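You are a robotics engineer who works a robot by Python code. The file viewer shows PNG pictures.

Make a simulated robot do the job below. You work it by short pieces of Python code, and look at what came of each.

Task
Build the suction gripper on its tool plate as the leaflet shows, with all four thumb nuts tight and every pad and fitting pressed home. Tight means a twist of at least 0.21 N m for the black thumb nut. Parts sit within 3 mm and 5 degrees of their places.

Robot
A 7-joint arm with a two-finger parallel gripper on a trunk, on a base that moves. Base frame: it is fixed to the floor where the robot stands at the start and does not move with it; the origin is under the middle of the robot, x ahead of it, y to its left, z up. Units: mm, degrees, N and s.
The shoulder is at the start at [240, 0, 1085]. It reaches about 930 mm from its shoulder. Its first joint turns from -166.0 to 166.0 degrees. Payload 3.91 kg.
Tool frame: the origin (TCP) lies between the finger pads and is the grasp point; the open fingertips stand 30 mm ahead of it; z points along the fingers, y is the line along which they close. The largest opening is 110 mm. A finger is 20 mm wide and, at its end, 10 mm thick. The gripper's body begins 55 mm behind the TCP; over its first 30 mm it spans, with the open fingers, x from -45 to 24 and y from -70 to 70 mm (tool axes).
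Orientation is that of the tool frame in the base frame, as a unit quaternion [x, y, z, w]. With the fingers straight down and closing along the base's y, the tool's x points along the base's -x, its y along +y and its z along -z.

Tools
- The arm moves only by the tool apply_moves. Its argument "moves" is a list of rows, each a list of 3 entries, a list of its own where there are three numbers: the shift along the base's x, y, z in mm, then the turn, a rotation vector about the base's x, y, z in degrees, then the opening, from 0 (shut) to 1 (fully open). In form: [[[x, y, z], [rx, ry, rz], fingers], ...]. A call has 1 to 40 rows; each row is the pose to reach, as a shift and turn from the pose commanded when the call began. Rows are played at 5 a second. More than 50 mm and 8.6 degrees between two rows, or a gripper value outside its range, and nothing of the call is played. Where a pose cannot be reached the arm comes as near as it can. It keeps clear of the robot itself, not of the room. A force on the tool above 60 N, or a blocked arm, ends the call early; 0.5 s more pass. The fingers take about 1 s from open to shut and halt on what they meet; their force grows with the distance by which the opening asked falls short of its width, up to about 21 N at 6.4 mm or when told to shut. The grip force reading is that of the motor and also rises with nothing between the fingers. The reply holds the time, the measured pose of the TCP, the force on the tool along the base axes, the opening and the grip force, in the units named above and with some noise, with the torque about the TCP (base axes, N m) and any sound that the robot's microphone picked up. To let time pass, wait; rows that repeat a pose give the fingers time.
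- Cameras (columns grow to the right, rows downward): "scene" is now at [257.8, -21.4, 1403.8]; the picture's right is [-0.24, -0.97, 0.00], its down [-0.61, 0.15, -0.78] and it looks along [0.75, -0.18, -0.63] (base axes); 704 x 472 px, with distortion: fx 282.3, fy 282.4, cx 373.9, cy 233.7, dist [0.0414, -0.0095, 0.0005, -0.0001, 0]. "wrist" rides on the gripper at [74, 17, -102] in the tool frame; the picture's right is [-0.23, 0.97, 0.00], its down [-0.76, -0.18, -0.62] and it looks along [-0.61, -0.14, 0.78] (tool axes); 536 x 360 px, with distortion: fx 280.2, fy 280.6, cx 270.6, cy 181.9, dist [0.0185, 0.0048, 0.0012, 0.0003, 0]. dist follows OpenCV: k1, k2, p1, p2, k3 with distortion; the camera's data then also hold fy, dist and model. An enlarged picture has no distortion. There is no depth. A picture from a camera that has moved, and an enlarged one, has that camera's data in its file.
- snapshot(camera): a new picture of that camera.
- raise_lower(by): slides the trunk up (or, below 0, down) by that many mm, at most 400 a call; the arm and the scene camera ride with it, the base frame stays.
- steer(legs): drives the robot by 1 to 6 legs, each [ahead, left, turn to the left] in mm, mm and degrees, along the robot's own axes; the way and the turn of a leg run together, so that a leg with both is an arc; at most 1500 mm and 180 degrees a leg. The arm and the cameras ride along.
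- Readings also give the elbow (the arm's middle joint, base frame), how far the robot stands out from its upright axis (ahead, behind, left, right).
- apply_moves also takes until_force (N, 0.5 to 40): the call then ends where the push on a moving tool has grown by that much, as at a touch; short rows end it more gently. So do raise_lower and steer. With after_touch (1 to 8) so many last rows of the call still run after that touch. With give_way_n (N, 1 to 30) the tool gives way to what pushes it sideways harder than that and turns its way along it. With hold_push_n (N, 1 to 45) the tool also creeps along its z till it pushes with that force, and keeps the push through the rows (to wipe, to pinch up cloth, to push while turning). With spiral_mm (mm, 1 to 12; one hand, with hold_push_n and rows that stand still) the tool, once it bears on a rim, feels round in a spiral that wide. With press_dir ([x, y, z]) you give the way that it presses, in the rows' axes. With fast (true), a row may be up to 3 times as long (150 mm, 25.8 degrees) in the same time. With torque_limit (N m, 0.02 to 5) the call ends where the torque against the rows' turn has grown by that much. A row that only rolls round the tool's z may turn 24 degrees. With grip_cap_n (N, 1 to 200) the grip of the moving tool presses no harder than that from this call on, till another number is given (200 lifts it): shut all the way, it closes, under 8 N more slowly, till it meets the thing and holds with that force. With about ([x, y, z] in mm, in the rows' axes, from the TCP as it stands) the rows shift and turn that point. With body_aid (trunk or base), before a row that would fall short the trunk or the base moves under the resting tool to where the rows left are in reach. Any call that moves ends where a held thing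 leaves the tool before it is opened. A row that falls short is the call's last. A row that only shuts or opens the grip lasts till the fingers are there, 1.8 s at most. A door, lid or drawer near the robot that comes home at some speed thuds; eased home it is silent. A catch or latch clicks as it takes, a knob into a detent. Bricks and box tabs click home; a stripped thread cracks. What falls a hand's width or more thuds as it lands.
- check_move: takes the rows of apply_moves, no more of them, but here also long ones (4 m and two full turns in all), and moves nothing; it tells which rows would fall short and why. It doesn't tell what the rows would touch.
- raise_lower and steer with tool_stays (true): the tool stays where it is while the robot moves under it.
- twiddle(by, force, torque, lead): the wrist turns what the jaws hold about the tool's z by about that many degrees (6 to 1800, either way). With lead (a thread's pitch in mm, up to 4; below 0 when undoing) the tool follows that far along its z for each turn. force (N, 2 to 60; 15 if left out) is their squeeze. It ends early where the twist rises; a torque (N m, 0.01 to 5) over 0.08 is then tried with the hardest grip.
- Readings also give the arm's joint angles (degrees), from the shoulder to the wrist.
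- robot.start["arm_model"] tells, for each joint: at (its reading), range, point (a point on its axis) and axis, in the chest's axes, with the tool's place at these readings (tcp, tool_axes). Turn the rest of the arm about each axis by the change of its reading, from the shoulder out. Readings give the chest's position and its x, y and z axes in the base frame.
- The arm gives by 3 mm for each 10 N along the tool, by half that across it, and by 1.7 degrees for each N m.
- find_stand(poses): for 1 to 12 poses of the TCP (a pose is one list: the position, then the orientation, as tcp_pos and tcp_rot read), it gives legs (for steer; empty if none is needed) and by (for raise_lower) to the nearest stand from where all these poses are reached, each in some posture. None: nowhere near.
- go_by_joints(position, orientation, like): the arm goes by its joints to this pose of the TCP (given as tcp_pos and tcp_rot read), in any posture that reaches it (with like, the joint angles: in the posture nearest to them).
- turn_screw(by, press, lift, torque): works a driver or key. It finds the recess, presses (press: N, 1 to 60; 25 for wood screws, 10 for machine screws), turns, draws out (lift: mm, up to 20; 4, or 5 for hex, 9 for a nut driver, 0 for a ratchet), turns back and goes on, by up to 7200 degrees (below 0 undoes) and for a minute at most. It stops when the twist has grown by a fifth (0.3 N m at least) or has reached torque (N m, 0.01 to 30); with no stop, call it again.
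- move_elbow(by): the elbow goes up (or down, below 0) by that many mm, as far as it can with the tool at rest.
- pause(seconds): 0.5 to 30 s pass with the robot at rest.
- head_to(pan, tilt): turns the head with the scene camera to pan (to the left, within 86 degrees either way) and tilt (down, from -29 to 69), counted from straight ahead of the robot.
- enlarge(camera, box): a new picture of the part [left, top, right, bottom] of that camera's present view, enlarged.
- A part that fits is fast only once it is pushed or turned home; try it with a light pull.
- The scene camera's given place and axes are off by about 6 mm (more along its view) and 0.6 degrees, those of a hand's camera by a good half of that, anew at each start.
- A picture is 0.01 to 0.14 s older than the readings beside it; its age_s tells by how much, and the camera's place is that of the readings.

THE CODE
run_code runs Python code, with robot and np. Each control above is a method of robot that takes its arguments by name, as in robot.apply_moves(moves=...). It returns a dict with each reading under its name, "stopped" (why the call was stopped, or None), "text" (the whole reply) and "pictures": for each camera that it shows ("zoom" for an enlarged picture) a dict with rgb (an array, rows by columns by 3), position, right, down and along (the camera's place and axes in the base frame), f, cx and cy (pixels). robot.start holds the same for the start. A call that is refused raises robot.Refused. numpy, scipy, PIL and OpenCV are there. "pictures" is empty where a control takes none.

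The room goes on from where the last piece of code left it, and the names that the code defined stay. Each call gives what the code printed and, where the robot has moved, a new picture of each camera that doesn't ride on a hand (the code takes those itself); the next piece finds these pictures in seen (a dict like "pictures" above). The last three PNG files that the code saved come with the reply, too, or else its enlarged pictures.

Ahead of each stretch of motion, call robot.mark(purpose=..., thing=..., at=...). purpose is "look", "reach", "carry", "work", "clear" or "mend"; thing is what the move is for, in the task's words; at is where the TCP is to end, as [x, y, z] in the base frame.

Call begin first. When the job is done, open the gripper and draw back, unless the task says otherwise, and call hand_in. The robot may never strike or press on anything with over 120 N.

Request:
begin()

```text
The code runs in /workdir/runs/start0.
time: 0.0
tcp_pos: [481.2, -208.2, 1217.3]
tcp_rot: [0.001, 1.0, 0.0, 0.0]
force: [0.8, -0.2, 0.2]
torque: [0.01, 0.0, -0.01]
grip_width: 110.0
grasp_force: 0.1
joint angles: [-23.8, 113.7, 48.4, 111.4, 49.0, 114.8, 73.9]
elbow: [545.7, 106.9, 1252.8]
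trunk travel left (down, up): [-600.0, 82.0]
robot x, y, heading: [0.7, -1.2, 0.0]
stands out: [617.0, 340.0, 340.0, 340.0]
chest position: [140.7, -0.4, 1085.1]
chest axes: [[1.0, 0.0, 0.0], [0.0, 1.0, 0.0], [0.0, 0.0, 1.0]]
head pan, tilt: [-13.7, 39.1]
at 0 s; pictures: scene
```

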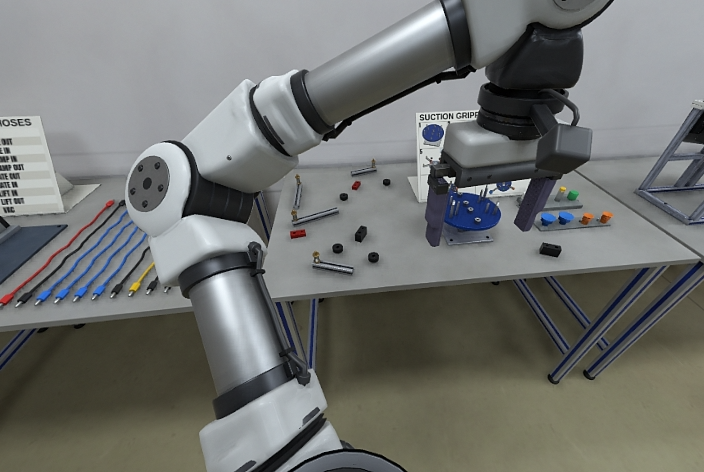

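```python
import numpy as np, cv2
from PIL import Image
print({k:(v if k!='pictures' else list(v.keys())) for k,v in robot.start.items()})
def save(p,name):
    Image.fromarray(p['rgb']).save(name)
r=robot.snapshot(camera='wrist'); w=r['pictures']['wrist']; print({k:v for k,v in w.items() if k!='rgb'})
save(w,'w0.png')
z=robot.enlarge(camera='scene',box=[400,100,640,280])['pictures']['zoom']; save(z,'z0.png'); print({k:v for k,v in z.items() if k!='rgb'}, z['rgb'].shape)
z=robot.enlarge(camera='scene',box=[260,145,440,290])['pictures']['zoom']; save(z,'z1.png')
```

```text
{'stopped': None, 'text': 'time: 0.0\ntcp_pos: [481.2, -208.2, 1217.3]\ntcp_rot: [0.001, 1.0, 0.0, 0.0]\nforce: [0.8, -0.2, 0.2]\ntorque: [0.01, 0.0, -0.01]\ngrip_width: 110.0\ngrasp_force: 0.1\njoint angles: [-23.8, 113.7, 48.4, 111.4, 49.0, 114.8, 73.9]\nelbow: [545.7, 106.9, 1252.8]\ntrunk travel left (down, up): [-600.0, 82.0]\nrobot x, y, heading: [0.7, -1.2, 0.0]\nstands out: [617.0, 340.0, 340.0, 340.0]\nchest position: [140.7, -0.4, 1085.1]\nchest axes: [[1.0, 0.0, 0.0], [0.0, 1.0, 0.0], [0.0, 0.0, 1.0]]\nhead pan, tilt: [-13.7, 39.1]', 'time': 0.0, 'tcp_pos': [481.2, -208.2, 1217.3], 'tcp_rot': [0.001, 1.0, 0.0, 0.0], 'force': [0.8, -0.2, 0.2], 'torque': [0.01, 0.0, -0.01], 'grip_width': 110.0, 'grasp_force': 0.1, 'joint angles': [-23.8, 113.7, 48.4, 111.4, 49.0, 114.8, 73.9], 'elbow': [545.7, 106.9, 1252.8], 'trunk travel left (down, up)': [-600.0, 82.0], 'robot x, y, heading': [0.7, -1.2, 0.0], 'stands out': [617.0, 340.0, 340.0, 340.0], 'chest position': [140.7, -0.4, 1085.1], 'chest axes': [[1.0, 0.0, 0.0], [0.0, 1.0, 0.0], [0.0, 0.0, 1.0]], 'head pan, tilt': [-13.7, 39.1], 'pictures': ['scene', 'wrist'], 'arm_model': {'at': [-23.78, 113.71, 48.4, 111.38, 48.97, 114.77, 73.91], 'range': [[-164.0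, 164.0], [-66.0, 124.0], [-147.0, 147.0], [2.0, 147.0], [-164.0, 164.0], [-115.0, 115.0], [-172.0, 172.0]], 'point': [[100.0, 0.0, 100.0], [100.0, 0.0, 0.0], [190.5, 39.9, 43.4], [403.6, 105.0, 166.2], [402.9, 6.5, 235.6], [341.1, -207.0, 338.2], [341.1, -207.0, 268.2]], 'axis': [[0.0, 0.0, -1.0], [0.4033, -0.9151, 0.0], [0.8378, 0.3692, 0.4021], [0.5429, -0.4863, -0.6847], [-0.2521, -0.8721, 0.4194], [0.9607, -0.2777, 0.0001], [0.0, -0.0005, -1.0]], 'slides': [False, False, False, False, False, False, False], 'tcp': [341.1, -207.1, 133.2], 'tool_axes': [[-1.0, 0.0006, 0.0], [0.0006, 1.0, -0.0005], [0.0, -0.0005, -1.0]]}}
{'position': array([ 408.5, -190.9, 1319.6]), 'right': array([ 0.2281,  0.9736, -0.0016]), 'down': array([ 0.7626, -0.1776,  0.6221]), 'along': array([ 0.6054, -0.1432, -0.783 ]), 'f': 280.2, 'cx': 270.6, 'cy': 181.9, 'fy': 280.6, 'dist': array([0.0185, 0.0048, 0.0012, 0.0003, 0.    ]), 'model': 'radial', 'age_s': 0.098}
{'position': array([ 257.8,  -21.4, 1403.8]), 'right': array([-0.2365, -0.9716,  0.    ]), 'down': array([-0.6123,  0.1491, -0.7765]), 'along': array([ 0.7544, -0.1836, -0.6302]), 'f': 748.0, 'cx': -25.2, 'cy': 351.2, 'age_s': 0.115} (474, 704, 3)
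at 0 s; pictures: w0.png, z0.png, z1.png
```

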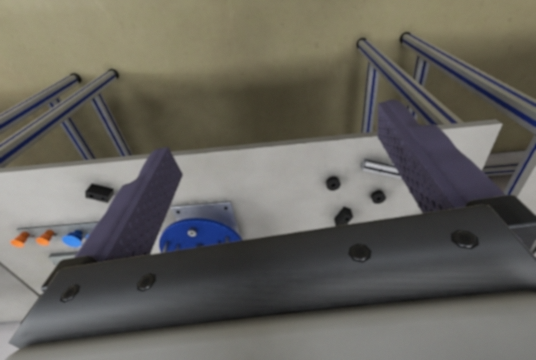

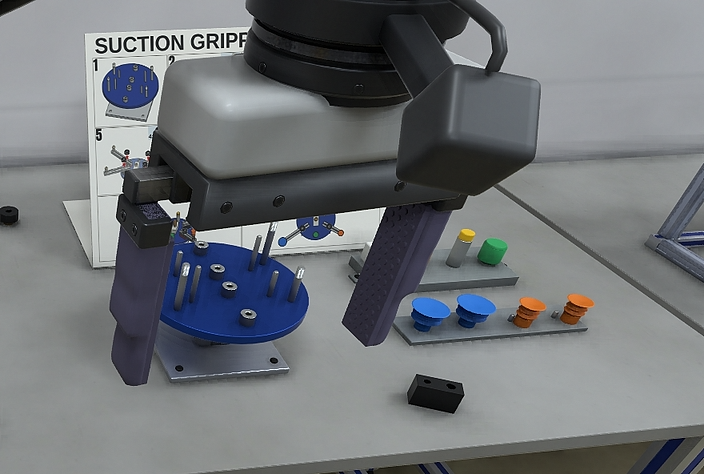

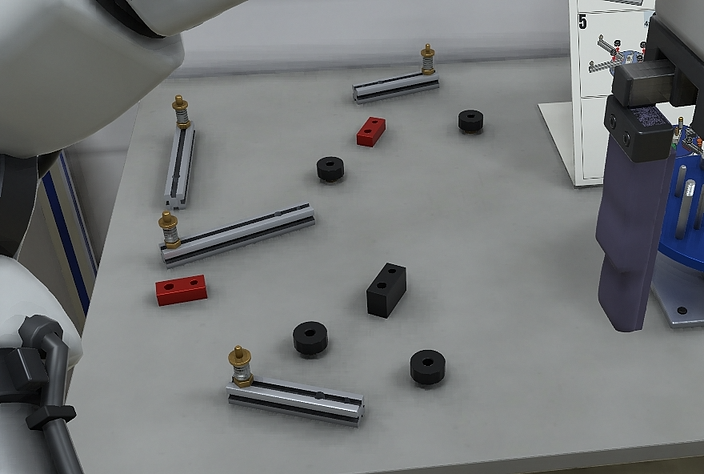

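```python
from scipy.spatial.transform import Rotation as R
np.set_printoptions(precision=2,suppress=True,linewidth=160)
def ray(p,u,v):
    fx=p['f']; fy=p.get('fy',fx)
    if 'dist' in p and p['dist'] is not None:
        K=np.array([[fx,0,p['cx']],[0,fy,p['cy']],[0,0,1.]])
        x,y=cv2.undistortPoints(np.array([[[u,v]]],float),K,np.array(p['dist'],float))[0,0]
    else:
        x=(u-p['cx'])/fx; y=(v-p['cy'])/fy
    d=x*np.array(p['right'])+y*np.array(p['down'])+np.array(p['along'])
    return np.array(p['position'],float), d/np.linalg.norm(d)
def onz(p,u,v,z):
    o,d=ray(p,u,v); return o+d*(z-o[2])/d[2]
def proj(p,X):
    X=np.atleast_2d(np.array(X,float))-np.array(p['position'])
    M=np.array([p['right'],p['down'],p['along']])
    c=X@M.T
    fx=p['f']; fy=p.get('fy',fx)
    K=np.array([[fx,0,p['cx']],[0,fy,p['cy']],[0,0,1.]])
    dist=np.array(p['dist'],float) if p.get('dist') is not None else np.zeros(5)
    return cv2.projectPoints(c,np.zeros(3),np.zeros(3),K,dist)[0][:,0]
def tri(obs):
    A=np.zeros((3,3)); b=np.zeros(3); rs=[]
    for p,u,v in obs:
        o,d=ray(p,u,v); M=np.eye(3)-np.outer(d,d); A+=M; b+=M@o; rs.append((o,M))
    X=np.linalg.solve(A,b)
    return X,[round(float(np.linalg.norm(M@(X-o))),2) for o,M in rs]
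s0=robot.start['pictures']['scene']; w0=w
print(tri([(s0,337.5,247),(w0,378,196)]))
print(tri([(s0,373,256.5),(w0,334,182)]))
print(tri([(s0,550,249),(w0,99,192)]))
for uv in [(270,302),(699,261),(290,165),(472,210),(444,245),(494,241),(418,202),(416,113),(606,216),(547,218),(562,190),(368,168),(333,267)]:
    print(uv,onz(s0,*uv,850))
```

```text
(array([833.96, -62.36, 888.79]), [5.42, 5.42])
(array([ 773.31, -146.95,  891.61]), [4.67, 4.67])
(array([ 658.9 , -563.18,  935.51]), [2.37, 2.37])
(270, 302) [728.46 118.97 850.  ]
(699, 261) [  600.83 -1006.71   850.  ]
(290, 165) [1475.38   63.05  850.  ]
(472, 210) [ 966.86 -542.62  850.  ]
(444, 245) [ 820.17 -371.78  850.  ]
(494, 241) [ 802.02 -524.25  850.  ]
(418, 202) [1059.38 -380.2   850.  ]
(416, 113) [2061.09 -740.91  850.  ]
(606, 216) [ 830.25 -947.59  850.  ]
(547, 218) [ 865.86 -756.21  850.  ]
(562, 190) [1007.33 -933.81  850.  ]
(368, 168) [1367.54 -265.09  850.  ]
(333, 267) [807.71 -40.98 850.  ]
at 0 s; pictures: none, as the robot has not moved
```

```python
for n,uv in dict(cornerL=(270,302),cornerR=(699,261),backL=(290,165),base1=(444,245),base2=(494,241),leafL=(418,202),tray1=(540,231),tray1b=(611,225),tray2=(584,206),armFar=(363,171),armL=(297,203),armLong=(315,217),armNear=(333,268),red1=(357,186),red2=(298,235),nut=(387,183),nut2=(344,197),blk=(361,236),blk2=(550,252)).items():
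    print(n,onz(s0,*uv,880))
for uv in [(553,380),(588,375)]: print(onz(s0,*uv,0))
for uv in [(362,42),(405,37),(113,73),(77,77)]: print(onz(w0,*uv,0))
print(onz(w0,502,121,880), onz(w0,0,169,880))
z=robot.enlarge(camera='scene',box=[240,270,704,472])['pictures']['zoom']; save(z,'z0.png')
z=robot.enlarge(camera='scene',box=[430,170,520,255])['pictures']['zoom']; save(z,'z1.png')
```

```text
cornerL [702.96 111.37 880.  ]
cornerR [ 582.24 -953.34  880.  ]
backL [1409.43   58.47  880.  ]
base1 [ 789.71 -352.8   880.  ]
base2 [ 772.54 -497.01  880.  ]
leafL [1015.96 -360.76  880.  ]
tray1 [ 781.72 -651.84  880.  ]
tray1b [ 757.73 -872.48  880.  ]
tray2 [ 862.28 -877.33  880.  ]
armFar [1285.99 -226.31  880.  ]
armL [1106.72   39.99  880.  ]
armLong [1010.58  -12.5   880.  ]
armNear [774.38 -39.47 880.  ]
red1 [1172.65 -179.49  880.  ]
red2 [931.43  42.67 880.  ]
nut [1168.13 -293.86  880.  ]
nut2 [1107.66 -120.5   880.  ]
blk [ 883.39 -134.96  880.  ]
blk2 [ 697.05 -616.09  880.  ]
[ 666.43 -996.55    0.  ]
[  649.9  -1175.14     0.  ]
[772.34 123.81   0.  ]
[795.29 300.29   0.  ]
[ 646.32 -988.92    0.  ]
[  626.47 -1158.95     0.  ]
[708.93 137.92 880.  ] [ 600.66 -764.54  880.  ]
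at 0 s; pictures: z0.png, z1.png
```

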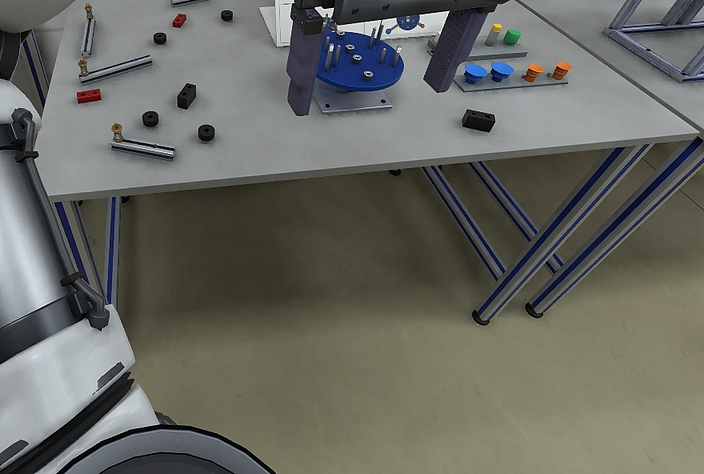

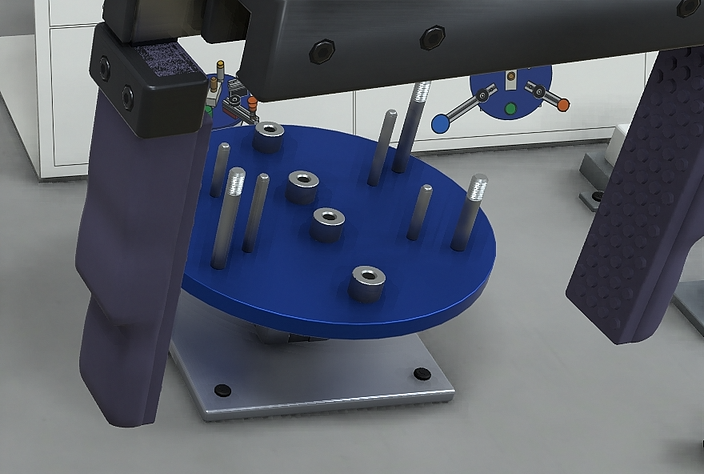

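```python
LOG=[]
def show(r,keys=('stopped','time','tcp_pos','tcp_rot','force','torque','grip_width','grasp_force','joint angles','elbow')):
    print(' | '.join(f"{k}: {r.get(k)}" for k in keys))
    extra=[l for l in r['text'].split('\n') if not any(l.startswith(k) for k in ('time','tcp_pos','tcp_rot','force:','torque:','grip_width','grasp_force','joint angles','elbow','trunk travel','robot x','stands out','chest','head pan'))]
    if extra: print('   >>',extra)
robot.mark(purpose='reach',thing='work stand at the tool plate',at=[831,-468,1217])
r=robot.steer(legs=[[350,-260,0]])
print(r['text'])
```

```text
time: 2.7
tcp_pos: [825.0, -464.0, 1219.0]
tcp_rot: [0.003, 1.0, 0.0, 0.0]
force: [-0.4, -0.3, 0.2]
torque: [0.01, -0.05, 0.02]
grip_width: 110.0
grasp_force: 0.1
joint angles: [-23.8, 113.7, 48.4, 111.4, 48.9, 114.8, 73.9]
elbow: [888.8, -152.9, 1250.9]
trunk travel left (down, up): [-600.0, 82.0]
robot x, y, heading: [345.2, -255.3, -0.2]
stands out: [617.0, 340.0, 340.0, 340.0]
chest position: [485.5, -255.4, 1085.2]
chest axes: [[1.0, -0.0036, 0.0005], [0.0036, 1.0, -0.0003], [-0.0005, 0.0003, 1.0]]
head pan, tilt: [-13.7, 39.1]
at 3 s; pictures: scene
```

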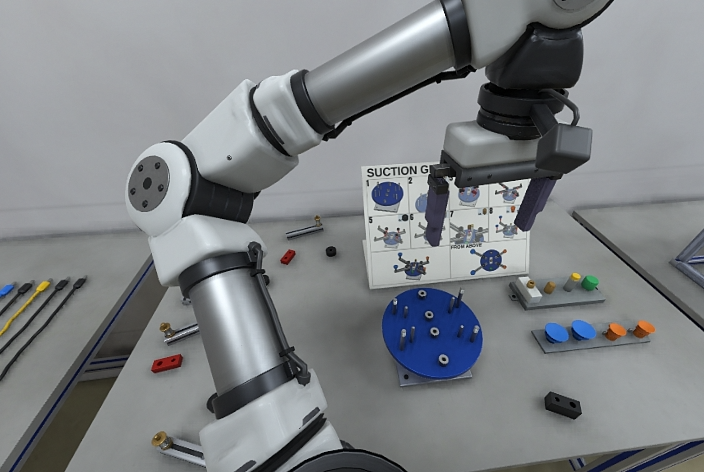

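```python
s1=seen['scene']
def zoom(cam,box,name=None):
    z=robot.enlarge(camera=cam,box=list(map(int,box)))['pictures']['zoom']
    if name: save(z,name)
    return z
zl0=zoom('scene',[358,160,538,290],'z0.png')
zl1=zoom('scene',[362,172,452,250],'z1.png')
zl2=zoom('scene',[445,172,535,250],'z2.png')
```

```text
at 3 s; pictures: z0.png, z1.png, z2.png
```

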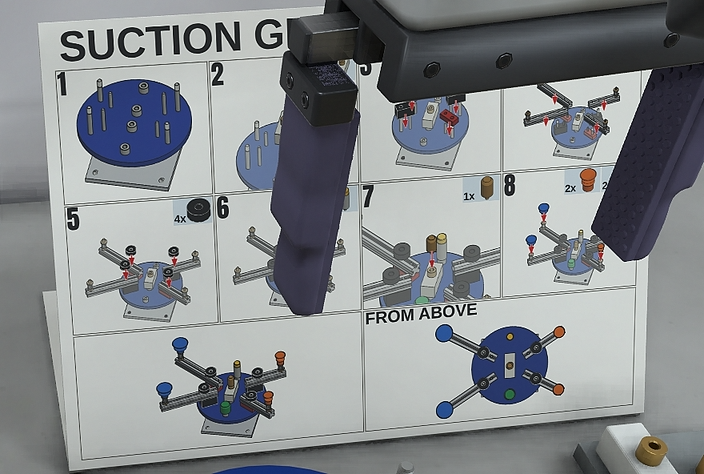

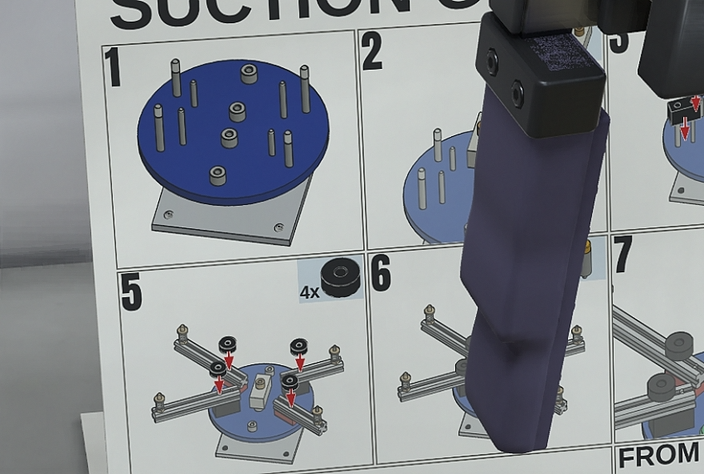

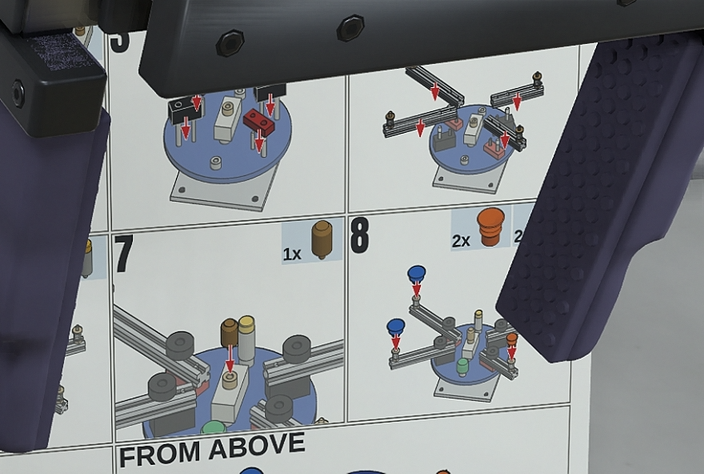

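```python
zp1=zoom('scene',[374,280,492,392],'z0.png')
zt1=zoom('scene',[500,255,618,334],'z1.png')
zt2=zoom('scene',[525,305,660,425],'z2.png')
```

```text
at 3 s; pictures: z0.png, z1.png, z2.png
```

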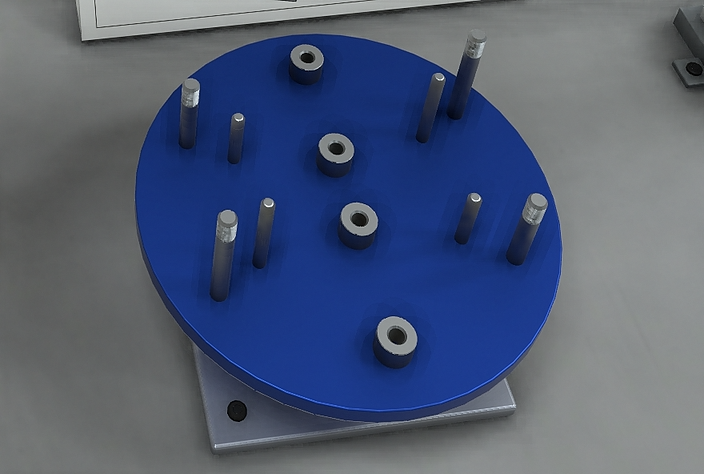

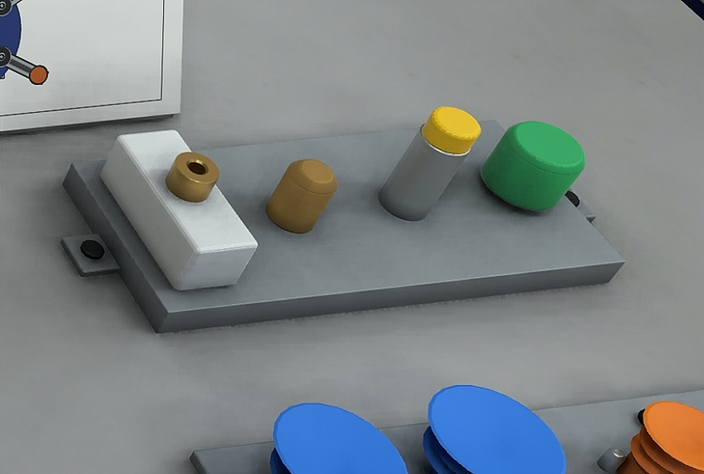

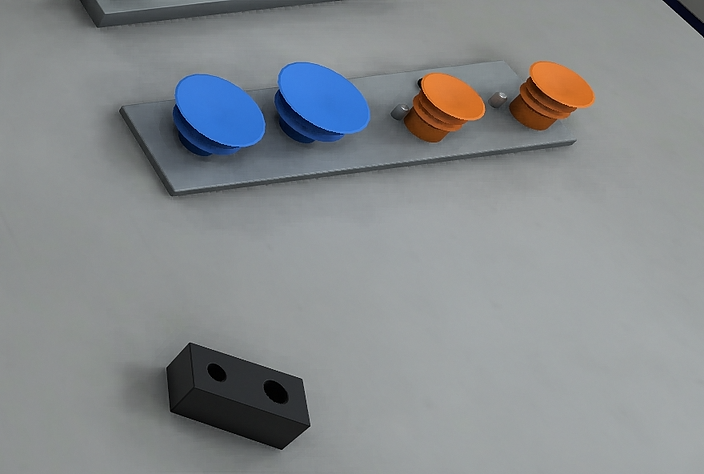

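```python
zl3=zoom('scene',[385,243,445,288],'z0.png')
zl4=zoom('scene',[460,238,520,282],'z1.png')
w1=robot.snapshot(camera='wrist')['pictures']['wrist']; save(w1,'z2.png')
```

```text
at 3 s; pictures: z0.png, z1.png, z2.png
```

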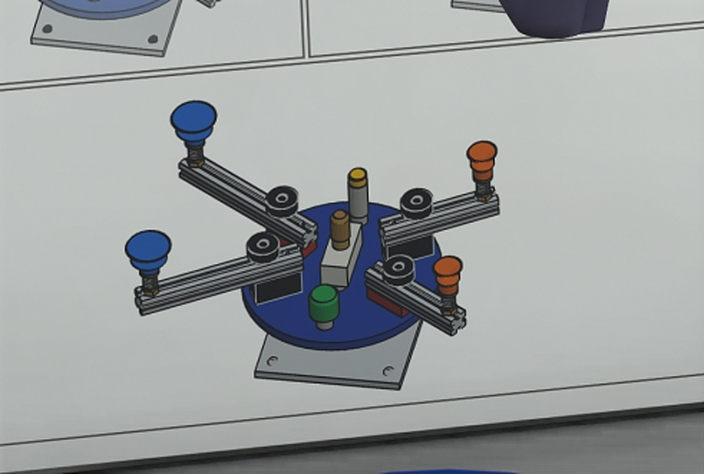

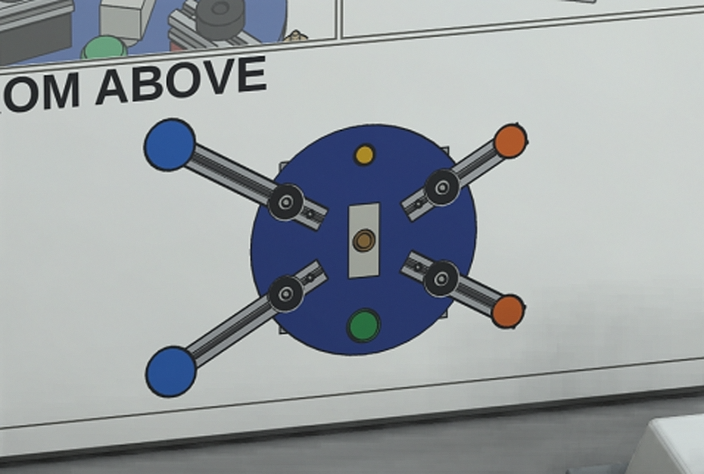

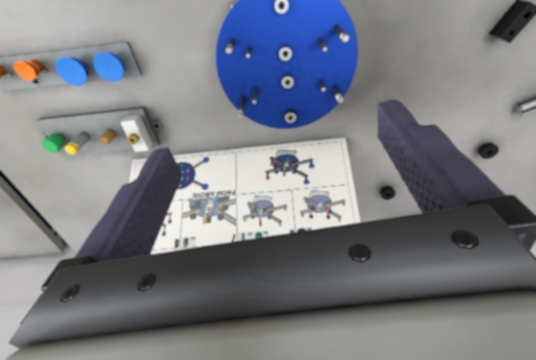

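```python
wp1=zoom('wrist',[205,0,375,135],'z0.png')
wt1=zoom('wrist',[30,95,170,180],'z1.png')
wt2=zoom('wrist',[0,25,150,110],'z2.png')
for i in range(5):
    r=robot.snapshot(camera='wrist'); p=r['pictures']['wrist']
    print(p['position'],np.round(p['along'],4).tolist(),r.get('tcp_pos'),r.get('tcp_rot'),r.get('time'))
print(r['text'])
for i in range(3):
    r=robot.snapshot(camera='scene'); p=r['pictures']['scene']
    print(p['position'],np.round(p['along'],4).tolist())
```

```text
[ 751.5 -446.1 1319.6] [0.6073, -0.1443, -0.7813] None None None
[ 751.5 -446.1 1319.6] [0.6073, -0.1443, -0.7813] None None None
[ 751.5 -446.1 1319.6] [0.6073, -0.1443, -0.7813] None None None
[ 751.5 -446.1 1319.6] [0.6073, -0.1443, -0.7813] None None None
[ 751.5 -446.1 1319.6] [0.6073, -0.1443, -0.7813] None None None
taken
[ 602.4 -278.  1404. ] [0.7541, -0.1866, -0.6296]
[ 602.4 -278.  1404. ] [0.7541, -0.1866, -0.6296]
[ 602.4 -278.  1404. ] [0.7541, -0.1866, -0.6296]
at 3 s; pictures: z0.png, z1.png, z2.png
```

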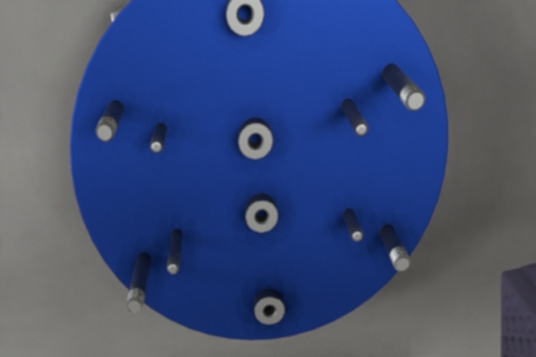

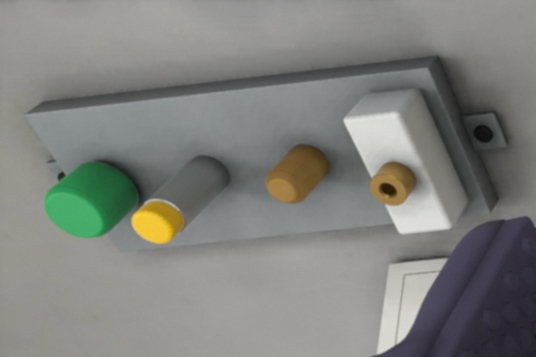

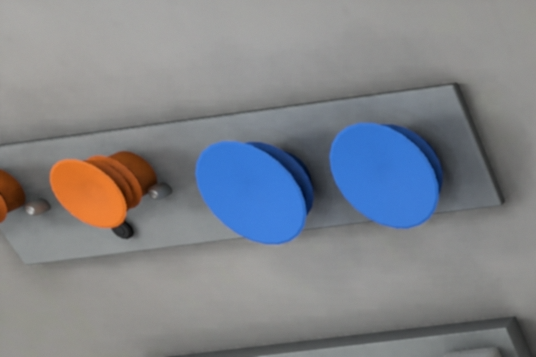

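```python
zp0=z
from scipy.optimize import least_squares
OBS=[]   # (pic, cam, name, u, v, sigma_px)
def add(p,cam,d,s=1.5):
    for k,(u,v) in d.items(): OBS.append((p,cam,k,float(u),float(v),s))
add(zp1,'s',dict(Sf=(307,57),Sc2=(336,148),Sc1=(359,218),Sn=(397,335),stFL=(190,84),pFL=(238,117),stNL=(227,216),pNL=(268,202),stFR=(477,36),pFR=(439,76),stNR=(537,200),pNR=(475,197)))
add(wp1,'w',dict(Sn=(245,14),Sc1=(255,140),Sc2=(261,216),Sf=(269,310),stNR=(105,131),pNR=(156,146),stFR=(135,306),pFR=(172,269),stNL=(415,101),pNL=(362,129),stFL=(402,263),pFL=(357,236)))
add(zp0,'s',dict(Sf=(269,129),Sc2=(303,179),Sc1=(328,217),Sn=(368,275),stNR=(479,177),pNR=(427,186),pFR=(392,111),stNL=(237,171),pNL=(263,175),pFL=(224,145)),2)
add(zt1,'s',dict(Wport=(196,166),Ytop=(455,123),Gtop=(545,147),Btop=(315,172)),2)
add(wt1,'w',dict(Wport=(387,189),Ytop=(153,225),Gtop=(79,207),Btop=(285,189)),2)
add(zt2,'s',dict(B1=(220,111),B2=(324,98),O1=(453,96),O2=(563,84)),2)
add(wt2,'w',dict(B1=(385,175),B2=(251,192),O1=(88,193)),2)
add(s0,'s',dict(nutA=(337.5,246.5),nutB=(373,256),nutC=(387,181.5),B1=(548.5,217.5),B2=(565.5,215.5),O1=(588,215.5),O2=(607,213.5)),1)
add(w0,'w',dict(nutA=(378,197.5),nutB=(334,184),O1=(45,238.5),O2=(19,241)),1.2)
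add(s1,'s',dict(nutC=(331,249.5)),1)
add(w1,'w',dict(nutC=(388,193.5)),1.2)
CAL={'s':np.zeros(6),'w':np.zeros(6)}
def corr(p,cam,c=None,e=None):
    c=CAL[cam] if c is None else c
    M=np.array([p['right'],p['down'],p['along']],float).T
    U,_,Vt=np.linalg.svd(M); M=U@Vt
    pos=np.array(p['position'],float)+M@c[:3]
    M2=M@R.from_rotvec(np.radians(c[3:])).as_matrix()
    if e is not None:
        pos=pos+e[:3]; M2=R.from_rotvec(np.radians(e[3:])).as_matrix()@M2
    q=dict(p); q['position']=pos; q['right']=M2[:,0]; q['down']=M2[:,1]; q['along']=M2[:,2]
    return q
def pkey(p): return tuple(np.round(p['position'],2))+tuple(np.round(p['along'],4))
PTS={}
def ba(extra=None,verbose=True,sp=0.4,sr=0.07):
    names=sorted({o[2] for o in OBS if sum(1 for q in OBS if q[2]==o[2] and pkey(q[0])!=pkey(o[0]))>0})
    obs=[o for o in OBS if o[2] in names]
    keys=sorted({pkey(o[0]) for o in obs})
    X0=[PTS[n] if n in PTS else tri([(corr(o[0],o[1]),o[3],o[4]) for o in obs if o[2]==n])[0] for n in names]
    x0=np.concatenate([CAL['s'],CAL['w'],np.zeros(6*len(keys)),np.ravel(X0)])
    groups={}
    for o in obs: groups.setdefault(id(o[0]),[]).append(o)
    def res(x,det=False):
        c={'s':x[:6],'w':x[6:12]}; E=x[12:12+6*len(keys)].reshape(-1,6); P=dict(zip(names,x[12+6*len(keys):].reshape(-1,3)))
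        out=[];dd=[]
        for g in groups.values():
            p,cam=g[0][0],g[0][1]
            q=corr(p,cam,c[cam],E[keys.index(pkey(p))])
            uv=proj(q,[P[o[2]] for o in g]); d=uv-np.array([[o[3],o[4]] for o in g])
            out.append((d/np.array([o[5] for o in g])[:,None]).ravel()); dd+= [(o[2],cam,a) for o,a in zip(g,d)]
        if det: return dd
        out+=[c['s']/np.array([4,4,7,.4,.4,.4]),c['w']/np.array([2.2,2.2,4,.25,.25,.25]),(E/np.array([sp]*3+[sr]*3)).ravel()]
        if extra: out.append(np.ravel(extra(P,c)))
        return np.concatenate(out)
    s=least_squares(res,x0,loss='soft_l1',f_scale=2)
    x=s.x; CAL['s']=x[:6].copy(); CAL['w']=x[6:12].copy()
    PTS.update(dict(zip(names,x[12+6*len(keys):].reshape(-1,3))))
    cov=np.linalg.inv(s.jac.T@s.jac); sd=np.sqrt(np.diag(cov))
    if verbose:
        print('cost',s.cost,'n',len(s.fun)); print('s',CAL['s'],sd[:6]); print('w',CAL['w'],sd[6:12])
        for i,n in enumerate(names): print(n,PTS[n],sd[12+6*len(keys)+3*i:][:3])
        print([(n,c,a.round(1).tolist()) for n,c,a in res(x,True) if np.linalg.norm(a)>2.5])
    return s
def flat(P,c):
    return [(P['Sf'][2]-P['Sn'][2])/.3,(P['B1'][2]-P['B2'][2])/.3,(P['O1'][2]-P['O2'][2])/.3,(P['nutA'][2]-P['nutB'][2])/.5,(P['nutA'][2]-P['nutC'][2])/.5,(P['stFL'][2]-P['stNR'][2])/.3,(P['stFR'][2]-P['stNL'][2])/.3,(P['Sc1'][2]-P['Sc2'][2])/.3]
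_=ba(flat)
```

```text
cost 8.142885464389009 n 168
s [-0.2   0.36 -6.8  -0.25 -0.17 -0.02] [2.35 2.61 4.07 0.22 0.19 0.2 ]
w [-0.07  0.23  1.9  -0.53 -0.14 -0.13] [1.97 2.01 3.72 0.26 0.19 0.18]
B1 [ 826.19 -714.56  882.65] [3.63 3.65 5.3 ]
B2 [ 819.67 -772.41  882.65] [3.65 4.05 5.3 ]
Btop [ 934.52 -790.86  887.48] [5.21 6.84 8.09]
Gtop [ 917.87 -879.13  896.62] [5.18 8.45 8.33]
O1 [ 804.49 -838.34  882.64] [3.66 4.21 5.21]
O2 [ 796.73 -900.22  882.65] [3.88 4.95 5.22]
Sc1 [ 852.65 -452.73  940.01] [3.31 2.55 4.17]
Sc2 [ 888.41 -456.91  940.01] [3.37 2.57 4.18]
Sf [ 940.06 -462.85  940.1 ] [3.49 2.6  4.12]
Sn [ 801.18 -446.84  940.09] [3.26 2.53 4.11]
Wport [ 940.08 -736.76  899.56] [5.02 5.74 7.5 ]
Ytop [ 927.85 -839.14  910.52] [5.27 7.88 8.15]
nutA [860.61 -59.98 867.48] [7.18 3.49 7.04]
nutB [ 800.37 -149.18  867.47] [6.42 3.27 7.06]
nutC [1197.43 -297.34  867.49] [7.27 3.52 7.03]
pFL [ 901.3  -412.97  960.23] [3.38 2.55 4.24]
pFR [ 891.35 -502.59  974.11] [3.39 2.57 4.38]
pNL [ 849.35 -406.9   974.84] [3.25 2.49 4.03]
pNR [ 839.25 -496.22  960.62] [3.28 2.53 4.22]
stFL [ 914.82 -394.42  972.03] [3.41 2.54 4.13]
stFR [ 900.23 -522.94  985.67] [3.31 2.59 3.97]
stNL [ 840.8  -386.12  985.69] [3.21 2.48 3.96]
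stNR [ 825.68 -514.31  972.03] [3.23 2.54 4.13]
[]
at 3 s; pictures: none, as the robot has not moved
```

```python
from scipy.spatial.transform import Slerp
R0=R.from_quat([0,1,0,0])
def Ryaw(a): return R.from_euler('z',a,degrees=True)*R0
def yawof(Rm):
    y=Rm.as_matrix()[:,1]; return np.degrees(np.arctan2(-y[0],y[1]))
# nominal wrist camera mount from the start picture
ST={'pos':np.array([825.3,-463.5,1218.0]),'rot':Ryaw(-0.25),'g':1.0}
def plan(wps,g=None,vmax=46,wmax=8.0,blend=40,gspan=(0.0,0.8),ease=True,nmin=2):
    """wps: list of (pos, Rotation or yaw). returns rows relative to ST"""
    P=[ST['pos']]+[np.array(w[0],float) for w in wps]
    Q=[ST['rot']]+[(w[1] if isinstance(w[1],R) else Ryaw(w[1])) for w in wps]
    # accumulate rotation vectors (unwrapped about z)
    V=[np.zeros(3)]
    for i,q in enumerate(Q[1:]):
        rv=(q*Q[0].inv()).as_rotvec(degrees=True); n=np.linalg.norm(rv)
        if n>1e-6:
            alt=rv*(n-360)/n
            if np.linalg.norm(alt-V[-1])<np.linalg.norm(rv-V[-1]): rv=alt
        V.append(rv)
    X=[np.concatenate([p-P[0],v]) for p,v in zip(P,V)]
    pts=[X[0]]
    for i in range(1,len(X)-1):
        a,b,c=X[i-1],X[i],X[i+1]
        la=max(np.linalg.norm((b-a)[:3]),1e-6); lc=max(np.linalg.norm((c-b)[:3]),1e-6)
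        bl=blend[i-1] if isinstance(blend,(list,tuple)) else blend
        fa=min(bl/la,0.5); fc=min(bl/lc,0.5)
        p0=b+(a-b)*fa; p2=b+(c-b)*fc
        for t in np.linspace(0,1,12): pts.append((1-t)**2*p0+2*t*(1-t)*b+t*t*p2)
    pts.append(X[-1]); pts=np.array(pts)
    d=np.diff(pts,axis=0); c=np.maximum(np.linalg.norm(d[:,:3],axis=1)/vmax,np.linalg.norm(d[:,3:],axis=1)/wmax)+1e-9
    s=np.concatenate([[0],np.cumsum(c)]); L=s[-1]
    if ease:
        n=max(nmin,int(np.ceil(L+1.6)))
        while True:
            wts=np.ones(n); wts[0]*=.5; wts[-1]*=.3
            if n>3: wts[-2]*=.7
            if L/wts.sum()*wts.max()<=1: break
            n+=1
    else:
        n=max(nmin,int(np.ceil(L))); wts=np.ones(n)
    ss=np.cumsum(wts)/wts.sum()*L
    g1=ST['g'] if g is None else g
    rows=[]
    for k,t in enumerate(ss):
        x=np.array([np.interp(t,s,pts[:,j]) for j in range(6)])
        f=np.clip(((k+1)/n-gspan[0])/max(gspan[1]-gspan[0],1e-6),0,1)
        rows.append([x[:3].round(3).tolist(),x[3:].round(3).tolist(),float(round(ST['g']+(g1-ST['g'])*f,4))])
    return rows,(P[-1],Q[-1],g1)
LAST={}
def meas(r): return np.array(r['tcp_pos']),R.from_quat(r['tcp_rot'])
def run(rows,end,quiet=False,**kw):
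    r=robot.apply_moves(moves=rows,**kw); LAST['r']=r
    ST['pos'],ST['rot'],ST['g']=np.array(end[0],float),end[1],end[2]
    p,q=meas(r)
    if not quiet:
        show(r); print('   cmd',ST['pos'],'yaw %.2f'%yawof(ST['rot']),'err',p-ST['pos'],(q*ST['rot'].inv()).as_rotvec(degrees=True))
    LOG.append((ST['pos'].copy(),ST['rot'],r['tcp_pos'],r['tcp_rot'],r['stopped']))
    return r
def go(wps,g=None,mk={},**kw):
    rows,end=plan(wps,g,**kw); return run(rows,end,**mk)
def chk(wps,g=None,**kw):
    rows,end=plan(wps,g,**kw); r=robot.check_move(moves=rows); print(len(rows),'rows:',r['text']); return r
r=chk([((940,-737,985),-6.6)],g=50/110)
print(onz(corr(s1,'s'),529,274,855),onz(corr(s1,'s'),370,290,855))
```

```text
10 rows: every row is in reach
[ 996.69 -789.54  855.  ] [1042.01 -374.55  855.  ]
at 3 s; pictures: scene
```

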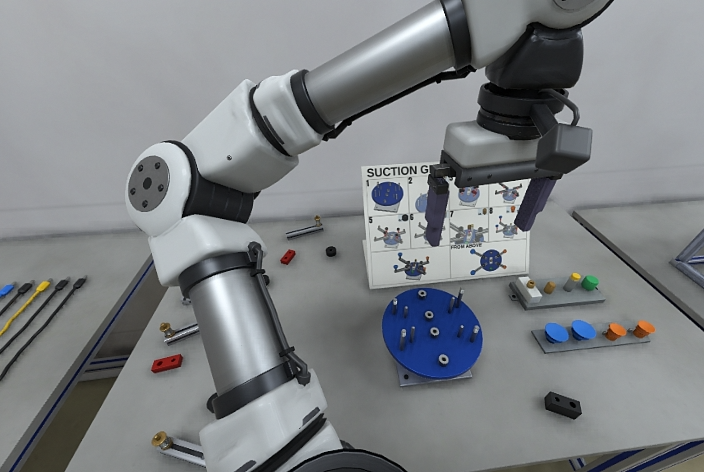

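```python
robot.mark(purpose='reach',thing='white vacuum generator block',at=[940,-737,905])
r=go([((940,-737,975),-6.6)],g=50/110)
w2=robot.snapshot(camera='wrist')['pictures']['wrist']; save(w2,'z0.png')
print({k:np.round(v,4).tolist() for k,v in w2.items() if k in('position','along','right','down')})
wz2=zoom('wrist',[190,20,350,150],'z1.png')
s2=robot.snapshot(camera='scene')['pictures']['scene']
```

```text
stopped: None | time: 5.3 | tcp_pos: [941.0, -740.3, 973.8] | tcp_rot: [0.057, 0.998, 0.001, 0.001] | force: [-0.8, -0.4, 0.2] | torque: [-0.01, -0.01, 0.0] | grip_width: 50.0 | grasp_force: 0.0 | joint angles: [14.3, 98.9, 86.7, 77.5, 82.1, 95.2, 94.0] | elbow: [920.1, -377.9, 1141.5]
   >> ["joints allow a turn about the tool's z of: [70.0, -270.0]"]
   cmd [ 940. -737.  975.] yaw -6.60 err [ 1.  -3.3 -1.2] [ 0.11 -0.12  0.06]
{'position': [869.3, -714.7, 1075.5], 'right': [0.3375, 0.9414, 0.0028], 'down': [0.7346, -0.2652, 0.6247], 'along': [0.5887, -0.2087, -0.7809]}
at 5 s; pictures: scene, z0.png, z1.png
```

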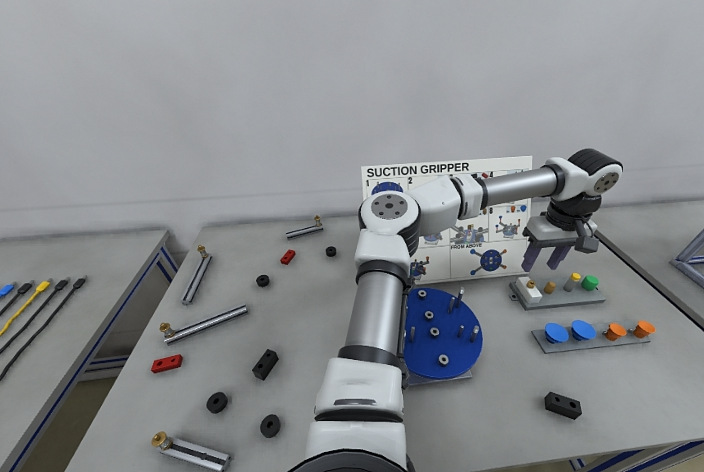

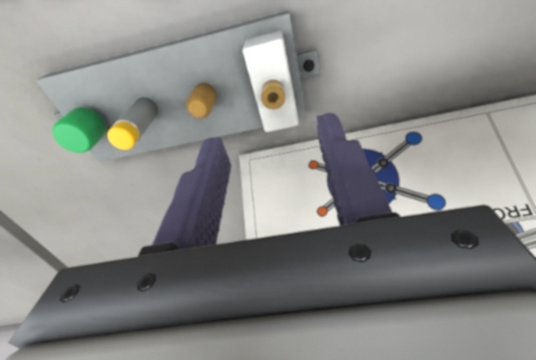

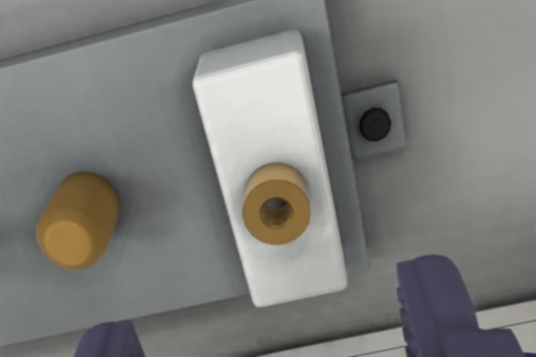

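```python
zA=zoom('scene',[140,385,300,472],'z0.png')
zB=zoom('scene',[145,295,295,390],'z1.png')
zC=zoom('scene',[175,205,345,315],'z2.png')
PAIRS=[(w0,robot.start['tcp_pos'],robot.start['tcp_rot']),(w1,[825.0,-464.0,1219.0],[0.003,1,0,0]),(w2,r['tcp_pos'],r['tcp_rot'])]
for p,t,q in PAIRS:
    Q=R.from_quat(q); print(Q.inv().apply(p['position']-np.array(t)),np.round(Q.inv().apply([p['right'],p['down'],p['along']]),4).tolist())
```

```text
[  72.73   17.15 -102.3 ] [[-0.2262, 0.9741, 0.0016], [-0.763, -0.1761, -0.6221], [-0.6057, -0.142, 0.783]]
[  73.61   17.46 -100.6 ] [[-0.225, 0.9745, 0.0005], [-0.7613, -0.1754, -0.6243], [-0.6082, -0.1407, 0.7813]]
[  73.96   17.48 -101.8 ] [[-0.2281, 0.9737, -0.0003], [-0.7612, -0.1785, -0.6236], [-0.6072, -0.142, 0.7817]]
at 5 s; pictures: z0.png, z1.png, z2.png
```

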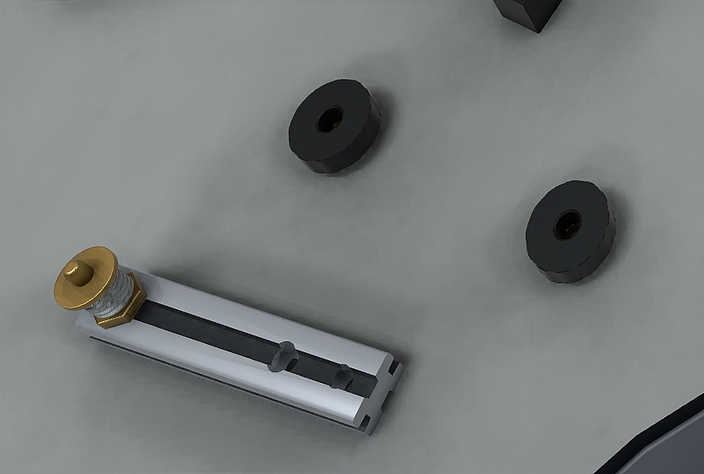

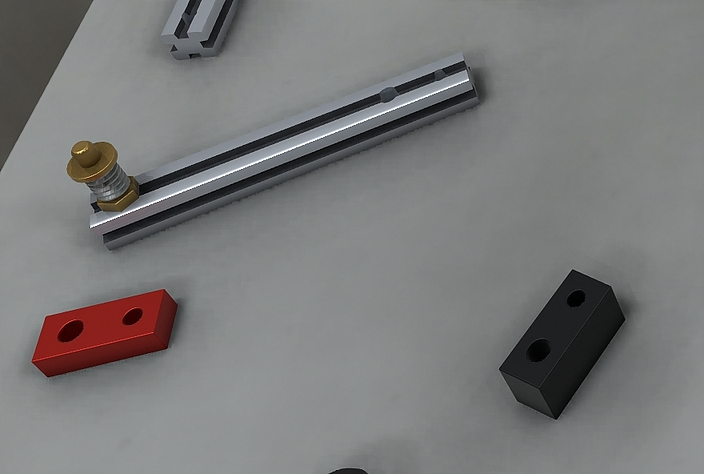

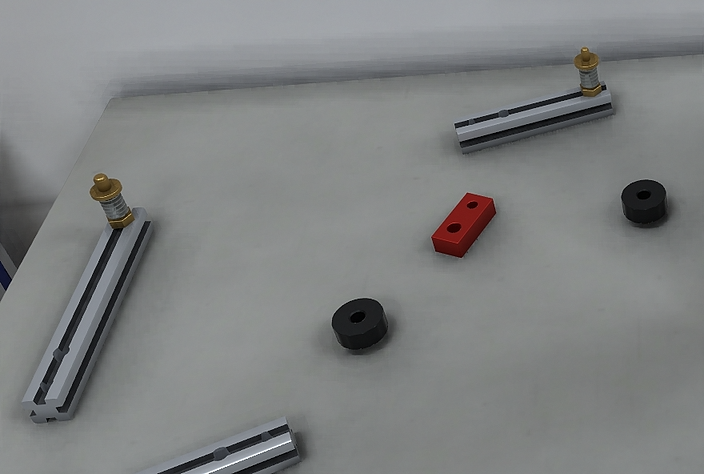

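```python
zl5=zoom('scene',[400,160,535,250],'z0.png')
wz2b=zoom('wrist',[40,80,240,180],'z1.png')
wz2c=zoom('wrist',[170,100,380,240],'z2.png')
```

```text
at 5 s; pictures: z0.png, z1.png, z2.png
```

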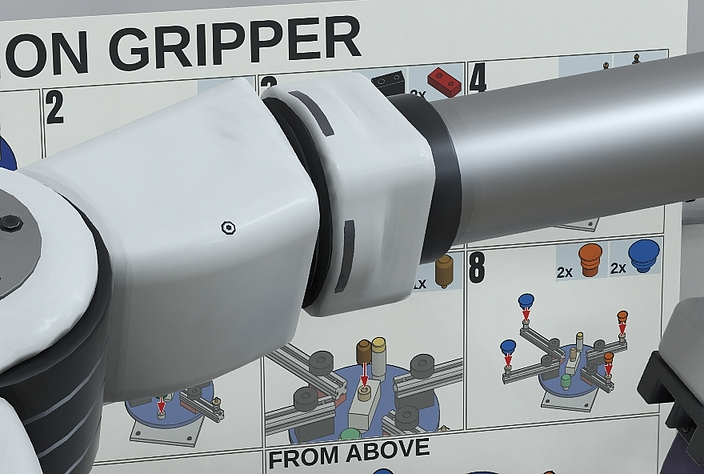

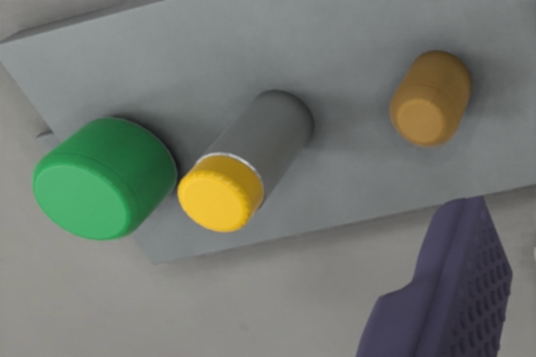

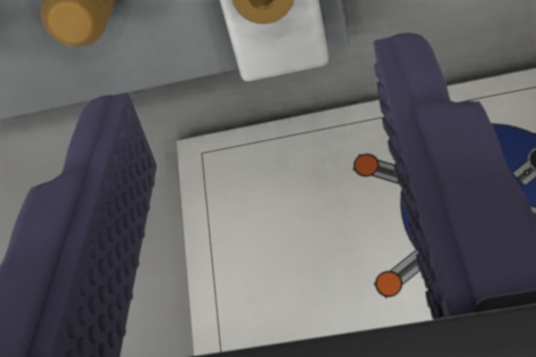

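```python
tmp=zoom('scene',[260,145,440,290]); z01={k:v for k,v in tmp.items() if k!='rgb'}
for k in('position','right','down','along'): z01[k]=s0[k]
OBS[:]=[o for o in OBS if not(o[0] is s0 and o[2].startswith('nut')) and not (o[0] is s1 and o[2].startswith('nut'))]
add(z01,'s',dict(nutA=(310,333),nutB=(428,361),nutC=(471,117),nutD=(330,164),r1b=(367,137),r1s=(374,124),r2b=(169,287),r2s=(194,283),k1b=(382,287),k1s=(393,270),aNt=(239,349),aNb=(320,395),aNs=(346,399),L1t=(167,214),L2t=(179,96),aFt=(428,45)),2)
add(zA,'s',dict(nutA=(330,119),nutB=(568,224),aNt=(73,267),aNb=(284,355),aNs=(342,376)))
add(zB,'s',dict(r2b=(71,330),r2s=(133,316),k1b=(538,349),k1s=(576,298),L1t=(80,148),L1b=(389,94),L1s=(441,73)))
add(zC,'s',dict(L2t=(100,177),L2b=(60,353),L2s=(46,387),nutD=(358,316),r1b=(455,227),r1s=(472,204),nutC=(644,194),aFt=(585,50),aFb=(503,113),aFs=(471,121)))
add(wz2,'w',dict(Wport=(276,212)))
add(wz2b,'w',dict(Btop=(421,121),Ytop=(214,201),Gtop=(80,195)),2)
def flat(P,c):
    eq=[('Sf','Sn'),('B1','B2'),('O1','O2'),('nutA','nutB'),('nutA','nutC'),('nutA','nutD'),('stFL','stNR'),('stFR','stNL'),('Sc1','Sc2'),('r1b','r1s'),('r2b','r2s'),('r1b','r2b'),('k1b','k1s'),('aNt','L1t'),('aNt','L2t'),('aNt','aFt'),('aNb','aNs'),('pFL','pNR'),('pFR','pNL')]
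    return [(P[a][2]-P[b][2])/.2 for a,b in eq]
_=ba(flat)
```

```text
cost 15.248404685515066 n 255
s [-0.7   0.52 -7.3  -0.32  0.05 -0.18] [2.27 2.47 3.84 0.15 0.14 0.17]
w [-0.1  -0.02  1.19 -0.48 -0.4  -0.22] [1.96 1.98 3.61 0.18 0.13 0.16]
B1 [ 824.12 -716.75  884.33] [2.94 3.12 4.41]
B2 [ 817.58 -774.81  884.34] [2.93 3.43 4.41]
Btop [ 931.71 -792.2   890.37] [3.   2.57 4.11]
Gtop [ 917.97 -886.86  894.67] [3.14 4.32 5.02]
L1t [1017.18   51.54  904.03] [4.06 2.88 4.23]
L2t [1252.29   32.54  904.04] [5.17 3.07 4.23]
O1 [ 802.23 -840.53  884.9 ] [2.89 3.81 4.48]
O2 [ 794.46 -902.79  884.91] [3.13 4.59 4.49]
Sc1 [ 851.12 -454.73  940.44] [2.91 2.26 3.55]
Sc2 [ 886.86 -458.94  940.43] [2.95 2.28 3.55]
Sf [ 938.43 -464.93  940.53] [3.04 2.3  3.52]
Sn [ 799.69 -448.77  940.53] [2.86 2.25 3.51]
Wport [ 937.25 -738.39  901.88] [2.91 2.23 3.57]
Ytop [ 925.13 -839.98  913.67] [3.23 3.87 5.09]
aFt [1318.51 -276.79  904.04] [5.43 2.85 4.23]
aNb [782.67 -58.58 866.23] [3.5  2.61 4.07]
aNs [771.75 -78.83 866.24] [3.46 2.58 4.08]
aNt [812.44  -0.58 904.03] [3.52 2.64 4.22]
k1b [ 898.69 -132.56  875.13] [3.7  2.58 4.42]
k1s [ 916.99 -146.32  875.14] [3.76 2.57 4.42]
nutA [859.17 -61.32 866.5 ] [3.54 2.63 3.93]
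nutB [ 800.16 -152.33  866.5 ] [3.37 2.48 3.93]
nutC [1196.59 -300.4   866.5 ] [4.37 2.68 3.94]
nutD [1129.84 -120.97  866.5 ] [4.33 2.75 3.94]
pFL [ 899.62 -414.87  960.85] [2.97 2.24 3.52]
pFR [ 889.66 -504.38  974.97] [2.92 2.29 3.49]
pNL [ 848.02 -408.74  974.97] [2.89 2.21 3.49]
pNR [ 837.87 -498.24  960.86] [2.86 2.28 3.52]
r1b [1203.37 -176.09  857.69] [4.85 2.74 4.44]
r1s [1223.78 -187.48  857.69] [4.97 2.76 4.44]
r2b [962.46  58.86 857.7 ] [3.98 2.95 4.44]
r2s [962.92  35.82 857.71] [3.96 2.88 4.44]
stFL [ 913.15 -396.33  972.63] [3.02 2.25 3.55]
stFR [ 898.88 -524.94  985.94] [2.93 2.33 3.48]
stNL [ 839.44 -387.88  985.95] [2.89 2.21 3.48]
stNR [ 824.19 -516.18  972.63] [2.84 2.3  3.55]
[('r1b', 's', [0.5, -4.2])]
at 5 s; pictures: 042_zoom.png
```

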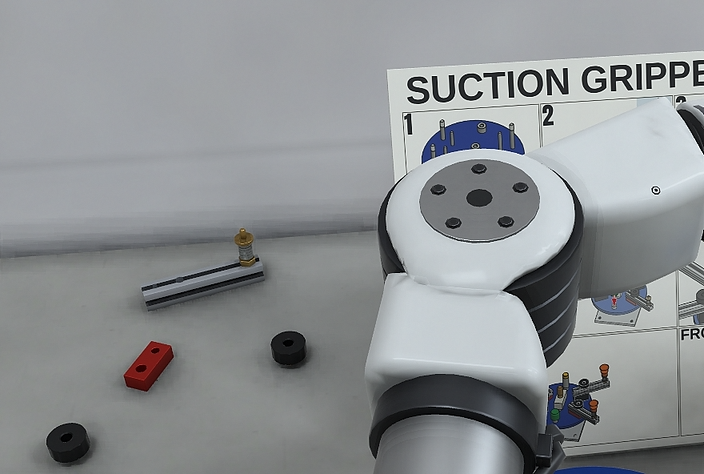

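```python
def bright(p,name,gam=0.55,sc=1):
    a=(255*(p['rgb']/255.)**gam).astype(np.uint8)
    if sc!=1: a=cv2.resize(a,None,fx=sc,fy=sc,interpolation=cv2.INTER_CUBIC)
    Image.fromarray(a).save(name)
fz1=zoom('wrist',[180,125,270,185]); bright(fz1,'z0.png',.7,1.5)
fz2=zoom('wrist',[285,100,375,160]); bright(fz2,'z1.png',.7,1.5)
fz3=zoom('scene',[505,215,610,290]); bright(fz3,'z2.png',.7)
print(fz1['f'],fz1['rgb'].shape)
```

```text
1671.3 (357, 536, 3)
at 5 s; pictures: z0.png, z1.png, z2.png
```

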